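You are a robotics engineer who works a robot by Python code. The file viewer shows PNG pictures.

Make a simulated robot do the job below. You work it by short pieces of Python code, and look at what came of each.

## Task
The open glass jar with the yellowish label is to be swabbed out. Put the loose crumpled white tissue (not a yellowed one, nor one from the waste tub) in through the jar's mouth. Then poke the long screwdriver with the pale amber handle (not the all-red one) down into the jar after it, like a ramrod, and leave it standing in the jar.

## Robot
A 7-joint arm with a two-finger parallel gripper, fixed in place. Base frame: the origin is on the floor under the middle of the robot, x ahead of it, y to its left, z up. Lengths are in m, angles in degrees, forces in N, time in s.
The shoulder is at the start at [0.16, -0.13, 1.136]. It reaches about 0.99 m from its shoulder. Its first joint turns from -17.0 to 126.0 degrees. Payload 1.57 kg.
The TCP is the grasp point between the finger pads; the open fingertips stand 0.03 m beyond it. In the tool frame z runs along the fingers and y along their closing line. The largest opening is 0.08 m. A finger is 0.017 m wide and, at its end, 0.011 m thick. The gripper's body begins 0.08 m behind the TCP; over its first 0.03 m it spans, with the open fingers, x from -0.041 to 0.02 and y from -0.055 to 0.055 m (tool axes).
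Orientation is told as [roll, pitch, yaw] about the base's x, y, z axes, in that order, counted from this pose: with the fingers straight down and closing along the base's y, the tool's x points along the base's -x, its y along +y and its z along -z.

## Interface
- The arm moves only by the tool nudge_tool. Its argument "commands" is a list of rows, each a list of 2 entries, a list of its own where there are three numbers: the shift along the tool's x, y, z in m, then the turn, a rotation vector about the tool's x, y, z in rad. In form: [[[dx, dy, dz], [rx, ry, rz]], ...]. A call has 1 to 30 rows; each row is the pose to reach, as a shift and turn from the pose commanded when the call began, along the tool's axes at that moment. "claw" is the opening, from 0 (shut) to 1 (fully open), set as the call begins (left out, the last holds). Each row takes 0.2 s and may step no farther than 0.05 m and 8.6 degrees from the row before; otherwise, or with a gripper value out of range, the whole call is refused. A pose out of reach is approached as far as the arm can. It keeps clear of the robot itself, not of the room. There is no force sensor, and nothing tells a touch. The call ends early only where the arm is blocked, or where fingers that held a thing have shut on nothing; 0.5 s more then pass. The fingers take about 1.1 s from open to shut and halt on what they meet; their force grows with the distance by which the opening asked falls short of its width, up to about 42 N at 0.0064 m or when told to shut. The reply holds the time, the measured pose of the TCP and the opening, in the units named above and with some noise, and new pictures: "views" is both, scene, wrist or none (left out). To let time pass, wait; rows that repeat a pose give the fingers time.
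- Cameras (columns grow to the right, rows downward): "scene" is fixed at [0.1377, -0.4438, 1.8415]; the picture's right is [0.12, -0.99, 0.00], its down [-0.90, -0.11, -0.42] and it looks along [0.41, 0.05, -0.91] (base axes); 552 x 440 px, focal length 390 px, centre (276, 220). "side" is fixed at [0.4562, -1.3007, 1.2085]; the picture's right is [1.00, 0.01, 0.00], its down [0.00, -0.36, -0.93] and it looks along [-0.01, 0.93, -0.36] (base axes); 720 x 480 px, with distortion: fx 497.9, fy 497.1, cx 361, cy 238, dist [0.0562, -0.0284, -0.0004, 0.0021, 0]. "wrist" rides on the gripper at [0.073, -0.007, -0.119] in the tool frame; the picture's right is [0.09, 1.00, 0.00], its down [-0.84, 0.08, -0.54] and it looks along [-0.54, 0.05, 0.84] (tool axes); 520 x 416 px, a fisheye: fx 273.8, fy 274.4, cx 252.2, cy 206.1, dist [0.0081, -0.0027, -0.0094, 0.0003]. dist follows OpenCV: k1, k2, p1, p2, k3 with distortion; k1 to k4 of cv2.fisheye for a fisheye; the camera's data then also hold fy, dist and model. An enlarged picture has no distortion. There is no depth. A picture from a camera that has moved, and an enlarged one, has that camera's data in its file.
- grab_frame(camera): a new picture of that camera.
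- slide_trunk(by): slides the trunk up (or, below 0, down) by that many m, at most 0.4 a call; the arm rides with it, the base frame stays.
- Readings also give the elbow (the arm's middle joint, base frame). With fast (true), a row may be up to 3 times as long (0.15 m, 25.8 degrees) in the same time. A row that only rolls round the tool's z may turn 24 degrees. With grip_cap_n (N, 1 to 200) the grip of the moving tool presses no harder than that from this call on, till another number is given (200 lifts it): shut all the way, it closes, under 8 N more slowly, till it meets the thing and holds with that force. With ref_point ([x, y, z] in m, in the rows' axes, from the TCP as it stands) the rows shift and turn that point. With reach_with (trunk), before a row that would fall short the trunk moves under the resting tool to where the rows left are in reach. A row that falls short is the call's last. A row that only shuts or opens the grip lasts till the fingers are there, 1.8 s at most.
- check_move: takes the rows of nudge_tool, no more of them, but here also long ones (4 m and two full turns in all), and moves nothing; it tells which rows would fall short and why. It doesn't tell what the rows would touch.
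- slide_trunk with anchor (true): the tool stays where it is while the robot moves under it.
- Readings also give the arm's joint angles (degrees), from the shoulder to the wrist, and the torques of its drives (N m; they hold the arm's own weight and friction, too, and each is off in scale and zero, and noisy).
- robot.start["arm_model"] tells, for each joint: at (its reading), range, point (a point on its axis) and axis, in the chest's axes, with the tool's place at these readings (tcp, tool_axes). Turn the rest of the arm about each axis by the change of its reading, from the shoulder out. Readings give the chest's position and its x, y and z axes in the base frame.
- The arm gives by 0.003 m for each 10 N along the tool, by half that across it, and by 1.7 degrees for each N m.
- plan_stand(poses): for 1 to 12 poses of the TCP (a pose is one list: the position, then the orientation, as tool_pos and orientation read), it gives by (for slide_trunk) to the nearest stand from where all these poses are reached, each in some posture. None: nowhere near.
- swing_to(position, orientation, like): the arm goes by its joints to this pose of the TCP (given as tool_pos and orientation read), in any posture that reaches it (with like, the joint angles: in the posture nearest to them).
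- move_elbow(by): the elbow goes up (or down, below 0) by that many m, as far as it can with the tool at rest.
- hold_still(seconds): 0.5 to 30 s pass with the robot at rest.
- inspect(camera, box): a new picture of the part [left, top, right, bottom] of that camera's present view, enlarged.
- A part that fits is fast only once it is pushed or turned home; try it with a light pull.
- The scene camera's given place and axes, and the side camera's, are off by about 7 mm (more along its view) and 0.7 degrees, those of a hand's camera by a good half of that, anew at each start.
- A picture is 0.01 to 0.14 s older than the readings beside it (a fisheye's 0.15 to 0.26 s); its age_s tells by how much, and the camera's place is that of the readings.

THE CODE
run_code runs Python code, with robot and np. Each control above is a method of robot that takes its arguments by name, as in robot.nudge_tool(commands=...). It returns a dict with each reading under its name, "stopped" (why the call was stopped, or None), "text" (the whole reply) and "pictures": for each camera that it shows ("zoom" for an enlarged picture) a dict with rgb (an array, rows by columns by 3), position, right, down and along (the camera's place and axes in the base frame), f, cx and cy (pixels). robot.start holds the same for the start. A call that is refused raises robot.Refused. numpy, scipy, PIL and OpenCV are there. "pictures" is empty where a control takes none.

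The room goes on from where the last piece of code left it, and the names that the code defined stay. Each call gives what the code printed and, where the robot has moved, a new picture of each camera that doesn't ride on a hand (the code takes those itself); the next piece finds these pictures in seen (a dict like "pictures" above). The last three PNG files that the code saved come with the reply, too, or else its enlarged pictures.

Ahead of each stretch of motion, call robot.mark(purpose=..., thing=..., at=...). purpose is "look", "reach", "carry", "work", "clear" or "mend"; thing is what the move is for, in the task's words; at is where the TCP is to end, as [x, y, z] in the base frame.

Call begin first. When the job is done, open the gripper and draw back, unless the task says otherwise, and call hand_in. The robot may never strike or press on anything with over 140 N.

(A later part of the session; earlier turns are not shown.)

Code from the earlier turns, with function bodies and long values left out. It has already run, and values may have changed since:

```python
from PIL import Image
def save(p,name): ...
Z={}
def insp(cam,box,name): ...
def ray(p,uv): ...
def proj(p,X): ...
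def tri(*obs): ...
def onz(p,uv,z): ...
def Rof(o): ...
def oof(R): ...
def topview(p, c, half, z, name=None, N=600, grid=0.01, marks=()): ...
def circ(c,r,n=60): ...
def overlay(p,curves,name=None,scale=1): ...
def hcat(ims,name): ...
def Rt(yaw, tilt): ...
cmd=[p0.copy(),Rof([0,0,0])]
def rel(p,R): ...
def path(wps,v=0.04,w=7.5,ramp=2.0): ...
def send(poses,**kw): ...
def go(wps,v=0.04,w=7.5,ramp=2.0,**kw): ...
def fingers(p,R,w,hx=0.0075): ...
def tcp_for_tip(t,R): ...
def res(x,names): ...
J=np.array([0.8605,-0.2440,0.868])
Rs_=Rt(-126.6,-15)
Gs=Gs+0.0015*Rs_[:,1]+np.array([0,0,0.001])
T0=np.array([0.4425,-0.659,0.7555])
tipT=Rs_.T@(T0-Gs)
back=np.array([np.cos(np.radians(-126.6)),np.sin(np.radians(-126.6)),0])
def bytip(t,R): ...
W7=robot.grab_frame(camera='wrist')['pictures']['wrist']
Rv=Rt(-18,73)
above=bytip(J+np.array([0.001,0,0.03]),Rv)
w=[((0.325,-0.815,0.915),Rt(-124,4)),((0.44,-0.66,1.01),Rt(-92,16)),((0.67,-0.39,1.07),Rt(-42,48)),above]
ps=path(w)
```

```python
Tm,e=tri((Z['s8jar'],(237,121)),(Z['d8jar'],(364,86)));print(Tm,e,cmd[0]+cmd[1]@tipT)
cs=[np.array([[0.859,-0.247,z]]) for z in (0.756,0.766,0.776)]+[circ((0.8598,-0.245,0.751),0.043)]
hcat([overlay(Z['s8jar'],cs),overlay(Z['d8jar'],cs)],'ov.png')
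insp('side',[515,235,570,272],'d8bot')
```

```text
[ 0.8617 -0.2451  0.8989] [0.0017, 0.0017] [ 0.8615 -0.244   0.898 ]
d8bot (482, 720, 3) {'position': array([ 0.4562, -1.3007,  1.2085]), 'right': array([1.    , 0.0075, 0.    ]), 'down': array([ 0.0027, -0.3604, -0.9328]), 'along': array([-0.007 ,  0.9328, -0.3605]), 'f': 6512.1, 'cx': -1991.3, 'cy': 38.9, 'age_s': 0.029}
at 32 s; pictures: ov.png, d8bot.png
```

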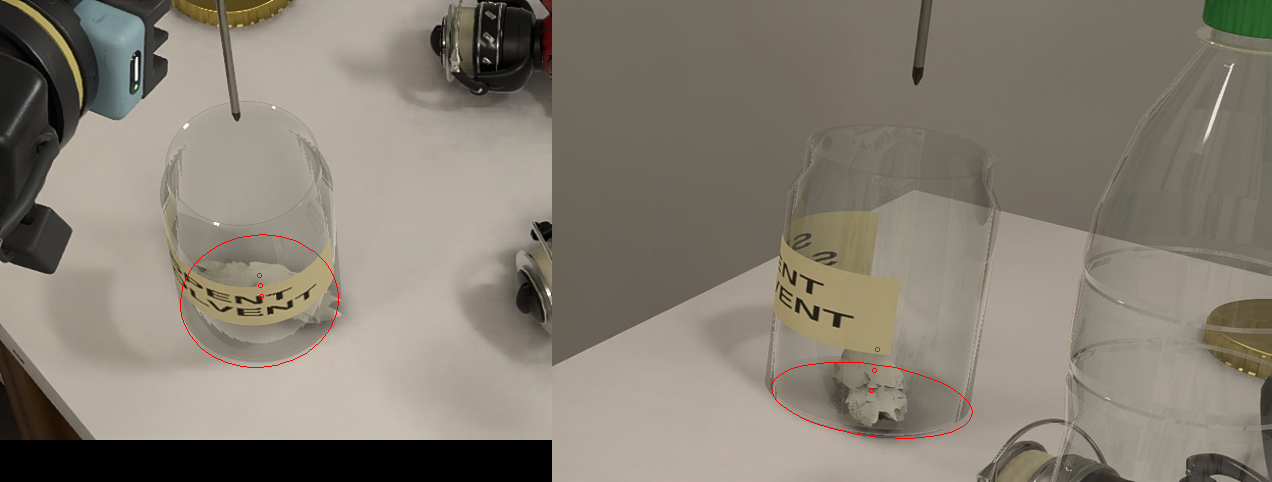

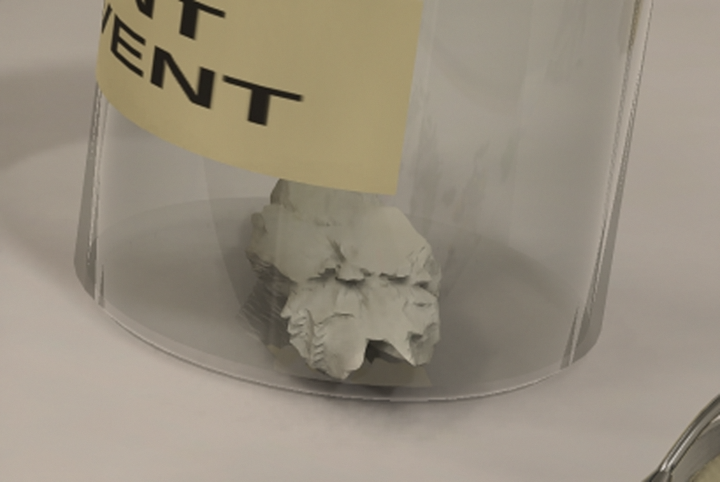

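```python
Tp=np.array([0.858,-0.2455,0.762])
pk=bytip(Tp,Rv)
robot.mark(purpose='work',thing='long screwdriver with the pale amber handle',at=pk[0].tolist())
r=go([pk],v=0.022,ramp=3)
insp('side',[515,235,570,272],'d9bot')
insp('side',[470,150,620,275],'d9z')
insp('wrist',[130,0,390,230],'w9z')
```

```text
rows 10 stopped None t 34.7 pos [0.8349, -0.237, 0.9311] cmd [ 0.8356 -0.2373  0.9308] ori [0.4, -73.1, -18.3] cmd [  0. -73. -18.] w 0.0166
  q [-0.9, 55.2, -7.2, 111.8, 14.3, -58.8, 2.8] tau [-0.02, -23.85, -2.49, -4.12, -0.08, -0.64, 0.02] elbow [0.5127, -0.1286, 1.334] chest [0.1608, 0.0009, 1.1355]
d9bot (482, 720, 3) {'position': array([ 0.4562, -1.3007,  1.2085]), 'right': array([1.    , 0.0075, 0.    ]), 'down': array([ 0.0027, -0.3604, -0.9328]), 'along': array([-0.007 ,  0.9328, -0.3605]), 'f': 6512.1, 'cx': -1991.3, 'cy': 38.9, 'age_s': 0.041}
d9z (482, 720, 3) {'position': array([ 0.4562, -1.3007,  1.2085]), 'right': array([1.    , 0.0075, 0.    ]), 'down': array([ 0.0027, -0.3604, -0.9328]), 'along': array([-0.007 ,  0.9328, -0.3605]), 'f': 1926.7, 'cx': -342.9, 'cy': 339.1, 'age_s': 0.041}
w9z (520, 520, 3) {'position': array([ 0.7055, -0.2019,  0.8947]), 'right': array([ 0.2823,  0.9555, -0.0857]), 'down': array([-0.2381,  0.1563,  0.9586]), 'along': array([ 0.9293, -0.2502,  0.2716]), 'f': 394.7, 'cx': 240.4, 'cy': 449.4, 'age_s': 0.199}
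at 35 s; pictures: scene, side, d9bot.png, d9z.png, w9z.png
```

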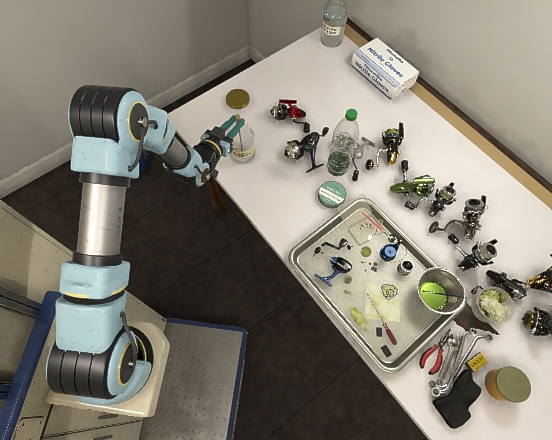

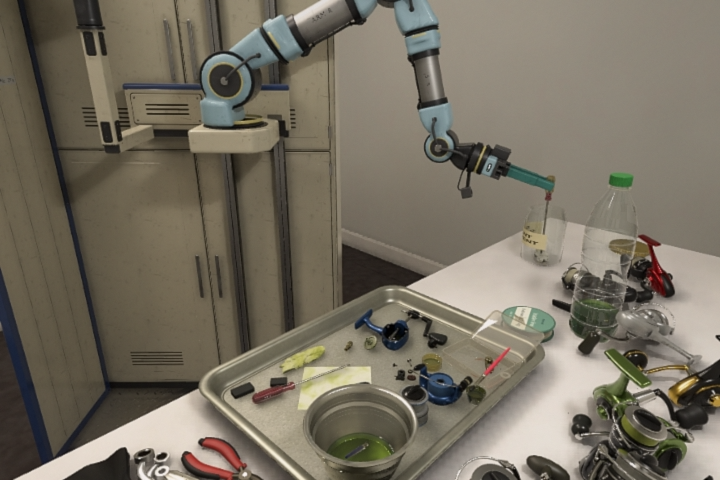

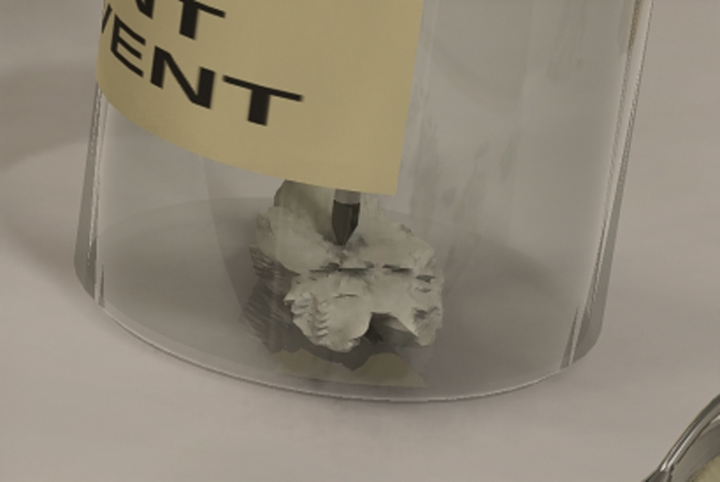

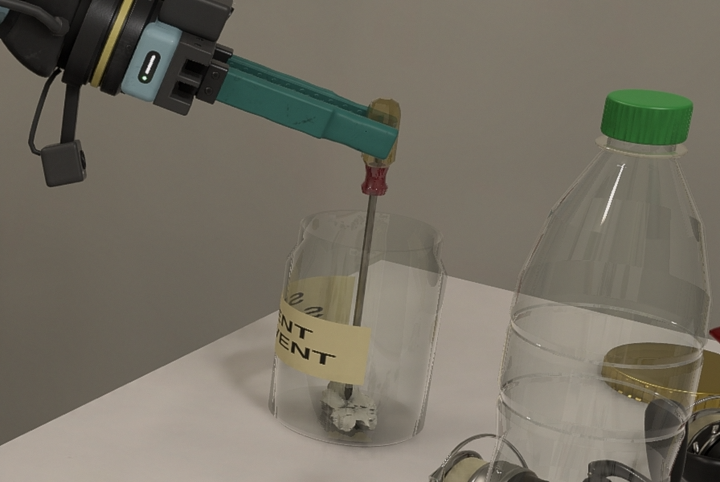

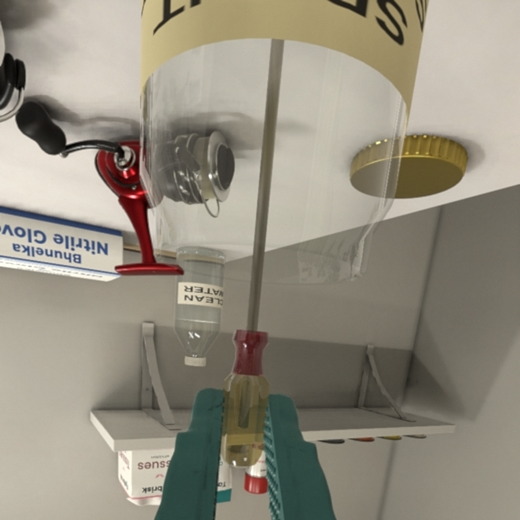

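```python
w=[bytip(Tp,Rt(-18,73-a)) for a in (5.5,11,16.5)]
robot.mark(purpose='carry',thing='long screwdriver with the pale amber handle',at=w[-1][0].tolist())
r=go(w,v=0.014,w=4.5)
insp('side',[515,235,570,272],'d10bot')
insp('side',[490,165,610,275],'d10z')
insp('scene',[200,95,290,177],'s10z')
```

```text
rows 6 stopped None t 36.3 pos [0.8819, -0.2524, 0.9305] cmd [ 0.8821 -0.2525  0.9306] ori [0.4, -56.4, -18.3] cmd [  0.  -56.5 -18. ] w 0.0166
  q [1.4, 52.7, -7.4, 99.2, 14.4, -27.6, -1.0] tau [-0.37, -25.67, -2.08, -5.42, -0.07, -0.57, 0.05] elbow [0.503, -0.1423, 1.3495] chest [0.1608, 0.0008, 1.1355]
d10bot (482, 720, 3) {'position': array([ 0.4562, -1.3007,  1.2085]), 'right': array([1.    , 0.0075, 0.    ]), 'down': array([ 0.0027, -0.3604, -0.9328]), 'along': array([-0.007 ,  0.9328, -0.3605]), 'f': 6512.1, 'cx': -1991.3, 'cy': 38.9, 'age_s': 0.032}
d10z (482, 720, 3) {'position': array([ 0.4562, -1.3007,  1.2085]), 'right': array([1.    , 0.0075, 0.    ]), 'down': array([ 0.0027, -0.3604, -0.9328]), 'along': array([-0.007 ,  0.9328, -0.3605]), 'f': 2191.4, 'cx': -461.8, 'cy': 319.8, 'age_s': 0.032}
s10z (440, 552, 3) {'position': array([ 0.1377, -0.4438,  1.8415]), 'right': array([ 0.1179, -0.993 ,  0.    ]), 'down': array([-0.9029, -0.1072, -0.4163]), 'along': array([ 0.4134,  0.0491, -0.9092]), 'f': 2095.3, 'cx': 442.3, 'cy': 670.7, 'age_s': 0.012}
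at 36 s; pictures: scene, side, d10bot.png, d10z.png, s10z.png
```

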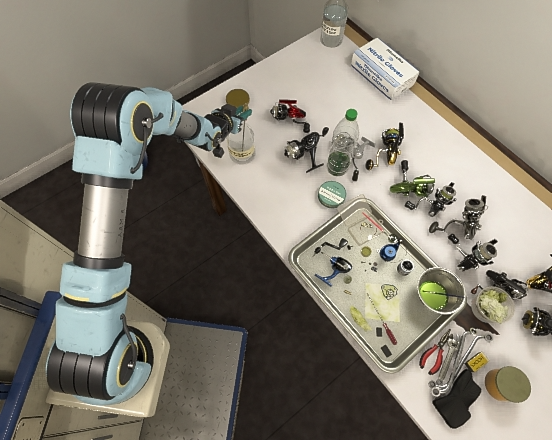

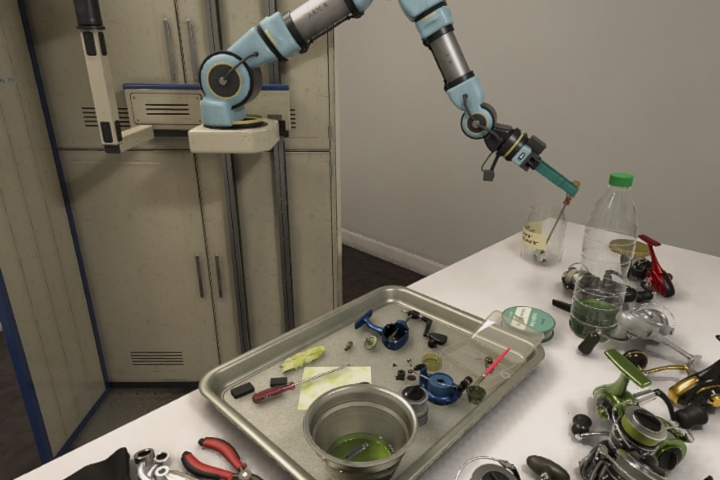

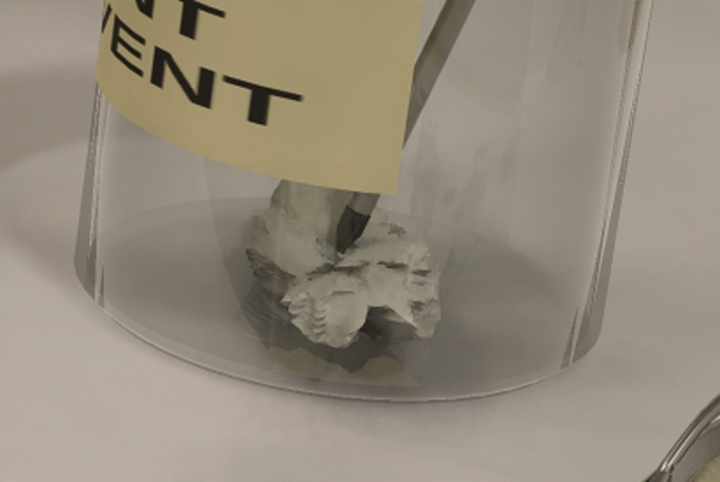

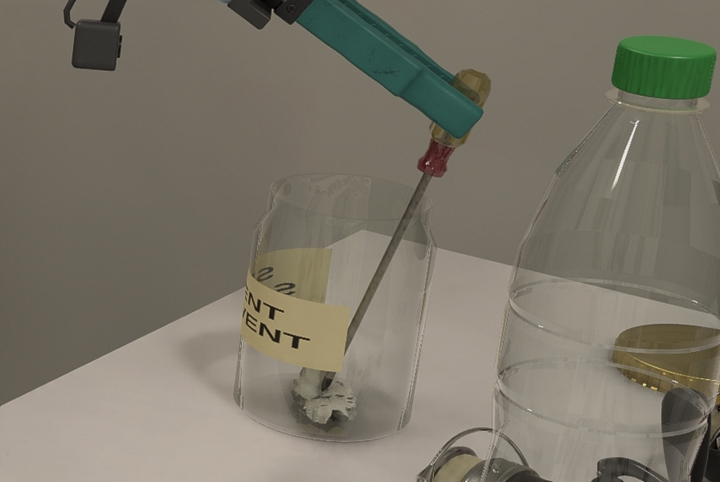

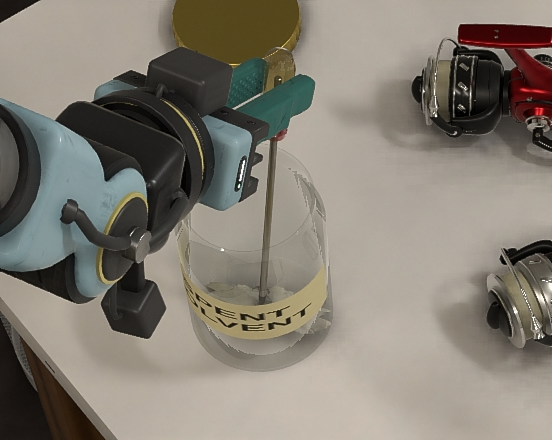

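```python
ret=cmd[0]-0.13*cmd[1][:,2]+np.array([0,0,0.03])
robot.mark(purpose='clear',thing='long screwdriver with the pale amber handle',at=ret.tolist())
r=send([(cmd[0],cmd[1])],claw=1.0)
insp('side',[515,235,570,272],'d11bot')
insp('side',[490,165,610,275],'d11z')
insp('wrist',[130,0,390,230],'w11z')
```

```text
rows 1 stopped None t 37.4 pos [0.8815, -0.2522, 0.9304] cmd [ 0.8821 -0.2525  0.9306] ori [0.3, -56.4, -18.3] cmd [  0.  -56.5 -18. ] w 0.0798
  q [1.4, 52.6, -7.5, 99.3, 14.4, -27.5, -1.0] tau [-0.65, -26.1, -2.04, -6.04, -0.04, -0.65, 0.0] elbow [0.5026, -0.1439, 1.3496] chest [0.1609, 0.0008, 1.1355]
d11bot (482, 720, 3) {'position': array([ 0.4562, -1.3007,  1.2085]), 'right': array([1.    , 0.0075, 0.    ]), 'down': array([ 0.0027, -0.3604, -0.9328]), 'along': array([-0.007 ,  0.9328, -0.3605]), 'f': 6512.1, 'cx': -1991.3, 'cy': 38.9, 'age_s': 0.02}
d11z (482, 720, 3) {'position': array([ 0.4562, -1.3007,  1.2085]), 'right': array([1.    , 0.0075, 0.    ]), 'down': array([ 0.0027, -0.3604, -0.9328]), 'along': array([-0.007 ,  0.9328, -0.3605]), 'f': 2191.4, 'cx': -461.8, 'cy': 319.8, 'age_s': 0.02}
w11z (520, 520, 3) {'position': array([ 0.7472, -0.2149,  0.9347]), 'right': array([ 0.2591,  0.963 , -0.0754]), 'down': array([0.0345, 0.0688, 0.9971]), 'along': array([ 0.9652, -0.2609, -0.0154]), 'f': 394.7, 'cx': 240.4, 'cy': 449.4, 'age_s': 0.211}
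at 37 s; pictures: scene, side, d11bot.png, d11z.png, w11z.png
```

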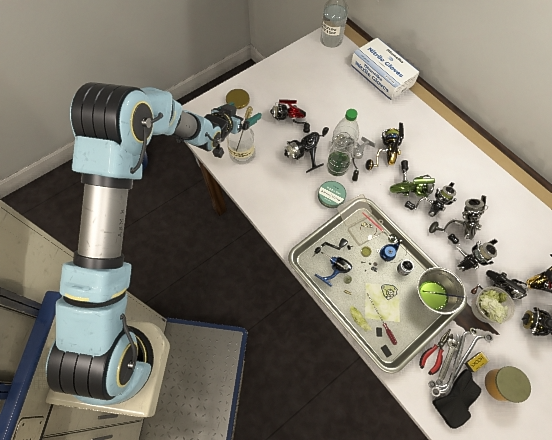

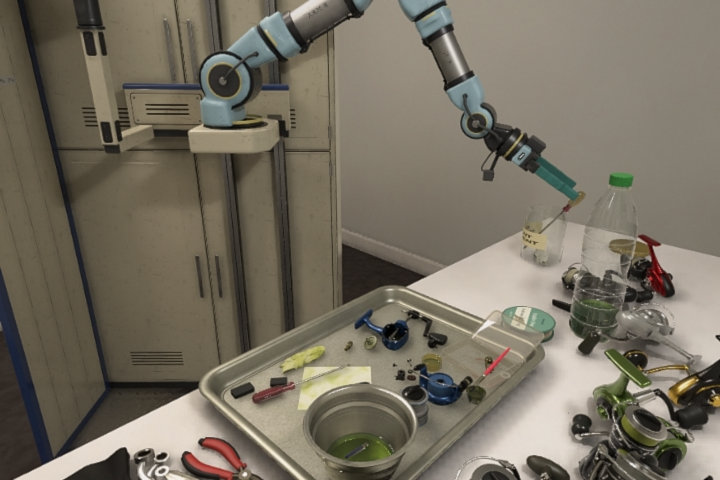

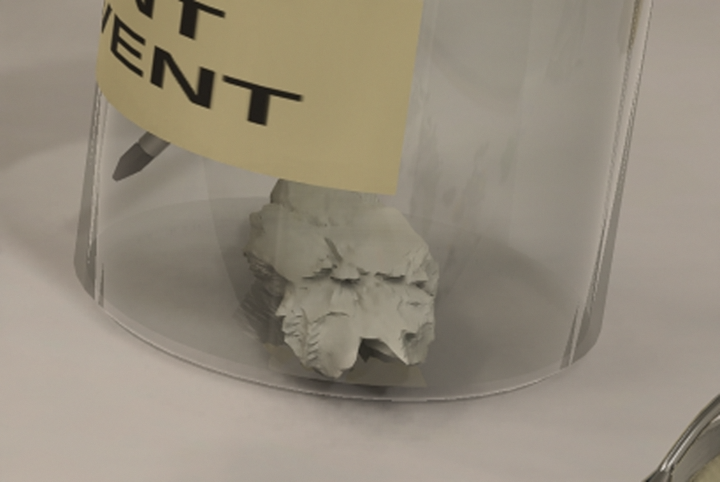

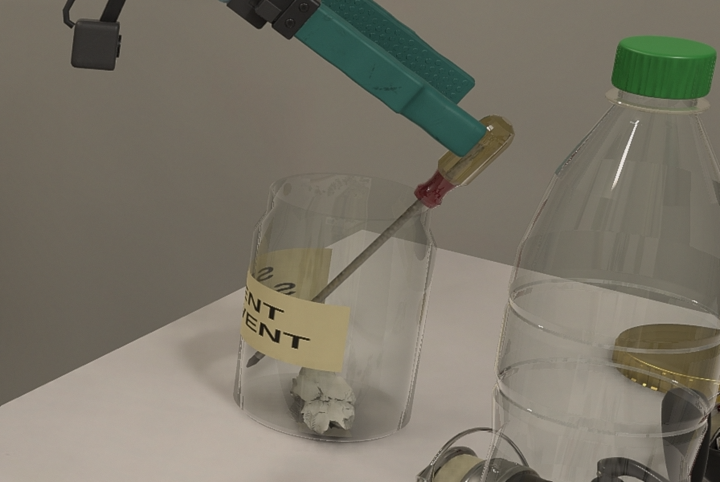

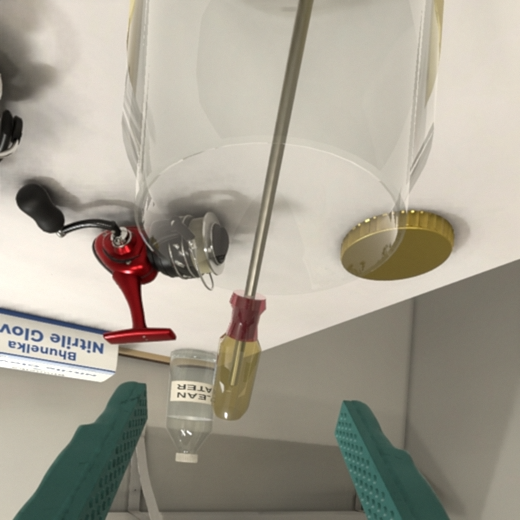

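```python
insp('scene',[205,95,285,175],'s11z')
insp('side',[550,180,600,220],'d11top')
col,e=tri((Z['w11z'],(249,296)),(Z['d11z'],(422,200)));print('collar',col,e)
end,e=tri((Z['w11z'],(229,416)),(Z['d11z'],(508,120)));print('end',end,e)
o,d=ray(Z['d11bot'],(113,181))
# plane of the shaft in the wrist picture
ow,d1=ray(Z['w11z'],(249,296));_,d2=ray(Z['w11z'],(306,2));n=np.cross(d1,d2)
t=o+d*((ow-o)@n)/(d@n);print('tip',t,np.linalg.norm(col-t),np.linalg.norm(end-t),'tilt',np.degrees(np.arccos((end-t)[2]/np.linalg.norm(end-t))),'az',np.degrees(np.arctan2(*(end-t)[[1,0]])),'r',np.linalg.norm((t-J)[:2]),np.linalg.norm((col-J)[:2]))
```

```text
s11z (440, 552, 3) {'position': array([ 0.1377, -0.4438,  1.8415]), 'right': array([ 0.1179, -0.993 ,  0.    ]), 'down': array([-0.9029, -0.1072, -0.4163]), 'along': array([ 0.4134,  0.0491, -0.9092]), 'f': 2147.6, 'cx': 446.5, 'cy': 687.5, 'age_s': 0.035}
d11top (482, 720, 3) {'position': array([ 0.4562, -1.3007,  1.2085]), 'right': array([1.    , 0.0075, 0.    ]), 'down': array([ 0.0027, -0.3604, -0.9328]), 'along': array([-0.007 ,  0.9328, -0.3605]), 'f': 6049.8, 'cx': -2208.2, 'cy': 698.2, 'age_s': 0.02}
collar [ 0.8904 -0.2553  0.8719] [0.0021, 0.0021]
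end [ 0.92   -0.2685  0.9161] [0.001, 0.001]
tip [ 0.8248 -0.2198  0.7646] 0.13070817183794325 0.1854385143853793 tilt 35.22344194338054 az -27.064477096149968 r 0.043175875307771824 0.03196085245976406
at 37 s; pictures: s11z.png, d11top.png
```

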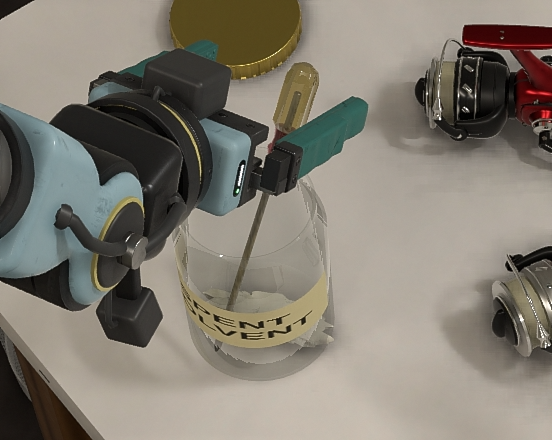

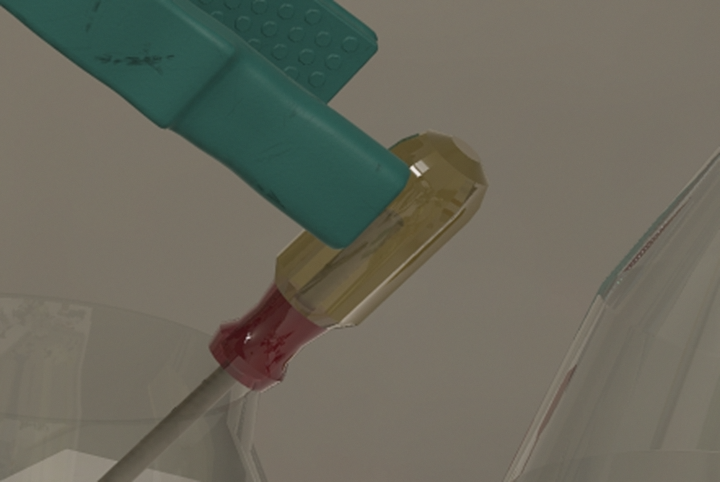

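```python
insp('scene',[224,140,262,170],'s12z')
insp('side',[515,235,570,272],'d12bot')
insp('side',[550,180,600,220],'d12top')
print(tri((Z['s11z'],(216,353)),(Z['d11bot'],(113,181))))
print(tri((Z['s11z'],(302,67)),(Z['d11top'],(469,150))))
cs=[circ((0.8598,-0.245,z),0.040) for z in (0.755,0.765)]
hcat([overlay(Z['s12z'],cs),overlay(Z['d12bot'],cs)],'ov.png')
```

```text
s12z (440, 552, 3) {'position': array([ 0.1377, -0.4438,  1.8415]), 'right': array([ 0.1179, -0.993 ,  0.    ]), 'down': array([-0.9029, -0.1072, -0.4163]), 'along': array([ 0.4134,  0.0491, -0.9092]), 'f': 5672.2, 'cx': 755.4, 'cy': 1164.2, 'age_s': 0.035}
d12bot (482, 720, 3) {'position': array([ 0.4562, -1.3007,  1.2085]), 'right': array([1.    , 0.0075, 0.    ]), 'down': array([ 0.0027, -0.3604, -0.9328]), 'along': array([-0.007 ,  0.9328, -0.3605]), 'f': 6512.1, 'cx': -1991.3, 'cy': 38.9, 'age_s': 0.02}
d12top (482, 720, 3) {'position': array([ 0.4562, -1.3007,  1.2085]), 'right': array([1.    , 0.0075, 0.    ]), 'down': array([ 0.0027, -0.3604, -0.9328]), 'along': array([-0.007 ,  0.9328, -0.3605]), 'f': 6049.8, 'cx': -2208.2, 'cy': 698.2, 'age_s': 0.02}
(array([ 0.8245, -0.2246,  0.7673]), [0.0016, 0.0016])
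(array([ 0.9191, -0.2714,  0.9156]), [0.0005, 0.0005])
at 37 s; pictures: d12bot.png, d12top.png, ov.png
```

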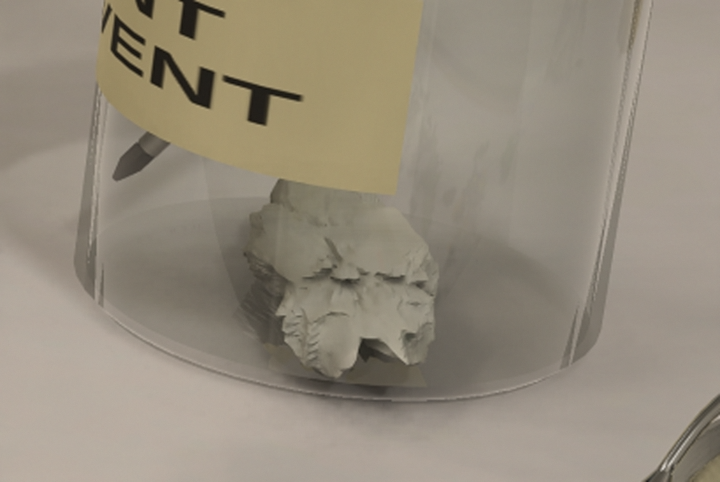

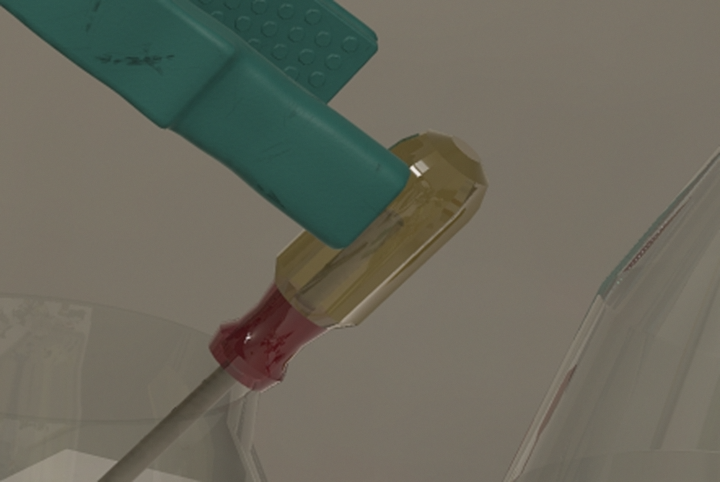

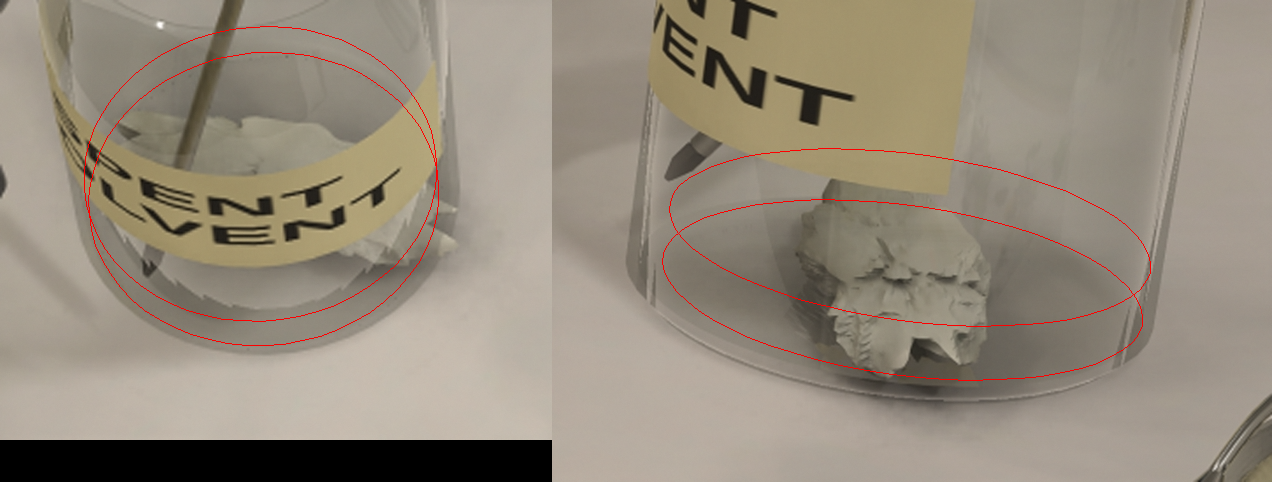

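```python
robot.mark(purpose='clear',thing='long screwdriver with the pale amber handle',at=ret.tolist())
r=go([(ret,cmd[1])],v=0.03)
insp('side',[490,165,610,275],'d13z')
insp('scene',[200,105,290,177],'s13z')
insp('side',[515,235,570,272],'d13bot')
insp('scene',[275,185,515,377],'s13tray')
hcat([Image.fromarray(Z[n]['rgb']) for n in ('d13z','s13z')],'fin1.png')
hcat([Image.fromarray(Z[n]['rgb']) for n in ('d12bot','d13bot')],'fin2.png')
hcat([Image.fromarray(Z[n]['rgb']) for n in ('s_tray','s13tray')],'fin3.png')
```

```text
rows 7 stopped None t 39.4 pos [0.7785, -0.2179, 1.0324] cmd [ 0.779  -0.219   1.0324] ori [0.3, -56.4, -18.3] cmd [  0.  -56.5 -18. ] w 0.0798
  q [-3.8, 31.9, -9.5, 121.6, 17.5, -29.2, -3.5] tau [-0.82, -19.23, -2.38, -5.95, 0.05, -0.58, 0.02] elbow [0.4025, -0.1178, 1.459] chest [0.1607, 0.0009, 1.1355]
d13z (482, 720, 3) {'position': array([ 0.4562, -1.3007,  1.2085]), 'right': array([1.    , 0.0075, 0.    ]), 'down': array([ 0.0027, -0.3604, -0.9328]), 'along': array([-0.007 ,  0.9328, -0.3605]), 'f': 2191.4, 'cx': -461.8, 'cy': 319.8, 'age_s': 0.046}
s13z (440, 552, 3) {'position': array([ 0.1377, -0.4438,  1.8415]), 'right': array([ 0.1179, -0.993 ,  0.    ]), 'down': array([-0.9029, -0.1072, -0.4163]), 'along': array([ 0.4134,  0.0491, -0.9092]), 'f': 2386.3, 'cx': 465.4, 'cy': 702.8, 'age_s': 0.027}
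d13bot (482, 720, 3) {'position': array([ 0.4562, -1.3007,  1.2085]), 'right': array([1.    , 0.0075, 0.    ]), 'down': array([ 0.0027, -0.3604, -0.9328]), 'along': array([-0.007 ,  0.9328, -0.3605]), 'f': 6512.1, 'cx': -1991.3, 'cy': 38.9, 'age_s': 0.046}
s13tray (440, 552, 3) {'position': array([ 0.1377, -0.4438,  1.8415]), 'right': array([ 0.1179, -0.993 ,  0.    ]), 'down': array([-0.9029, -0.1072, -0.4163]), 'along': array([ 0.4134,  0.0491, -0.9092]), 'f': 894.9, 'cx': 3.3, 'cy': 80.2, 'age_s': 0.027}
at 39 s; pictures: scene, side, fin1.png, fin2.png, fin3.png
```

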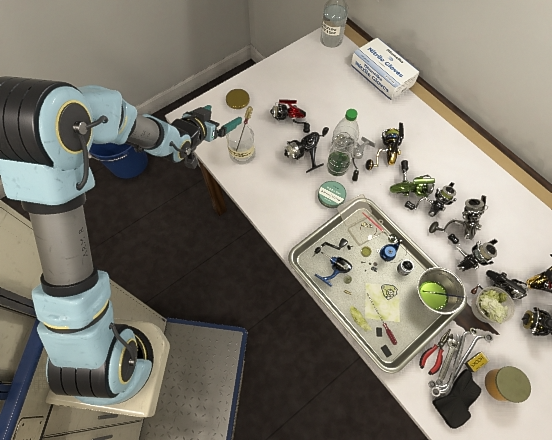

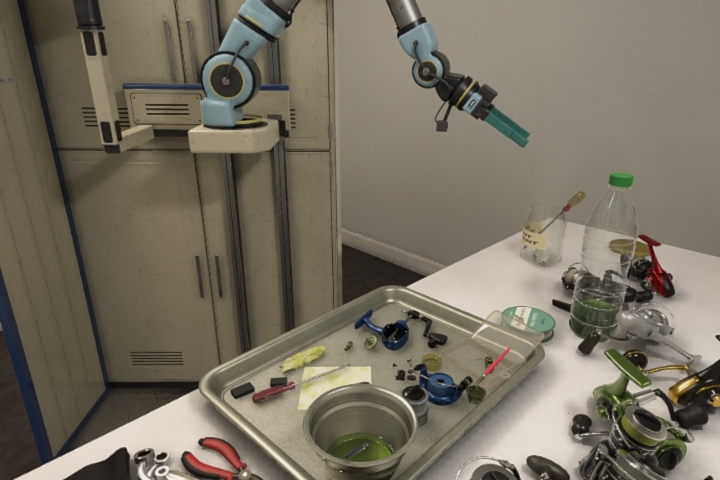

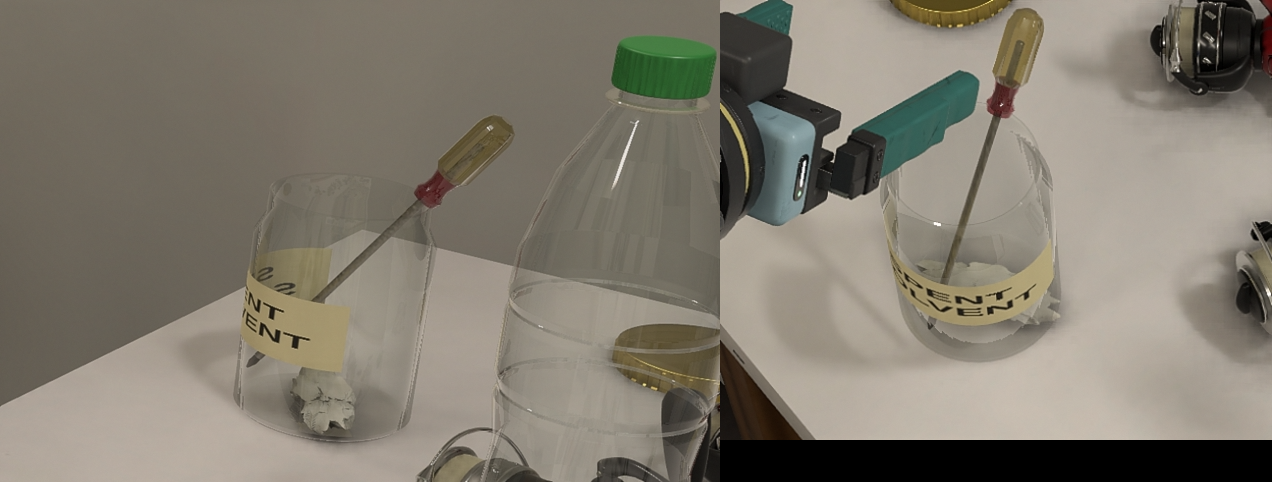

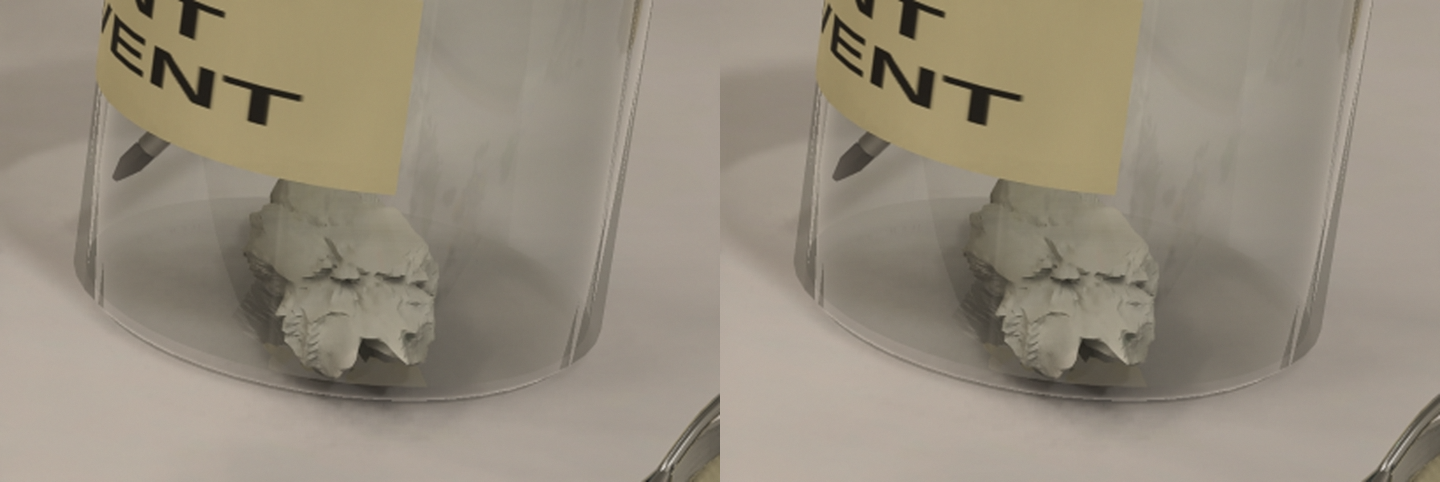

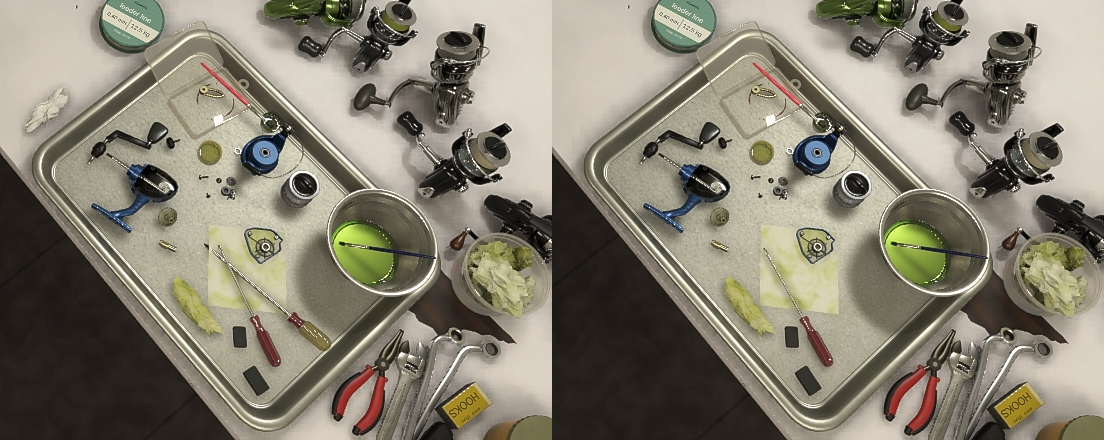

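Request:
hand_in()

```text
Handed in.
```

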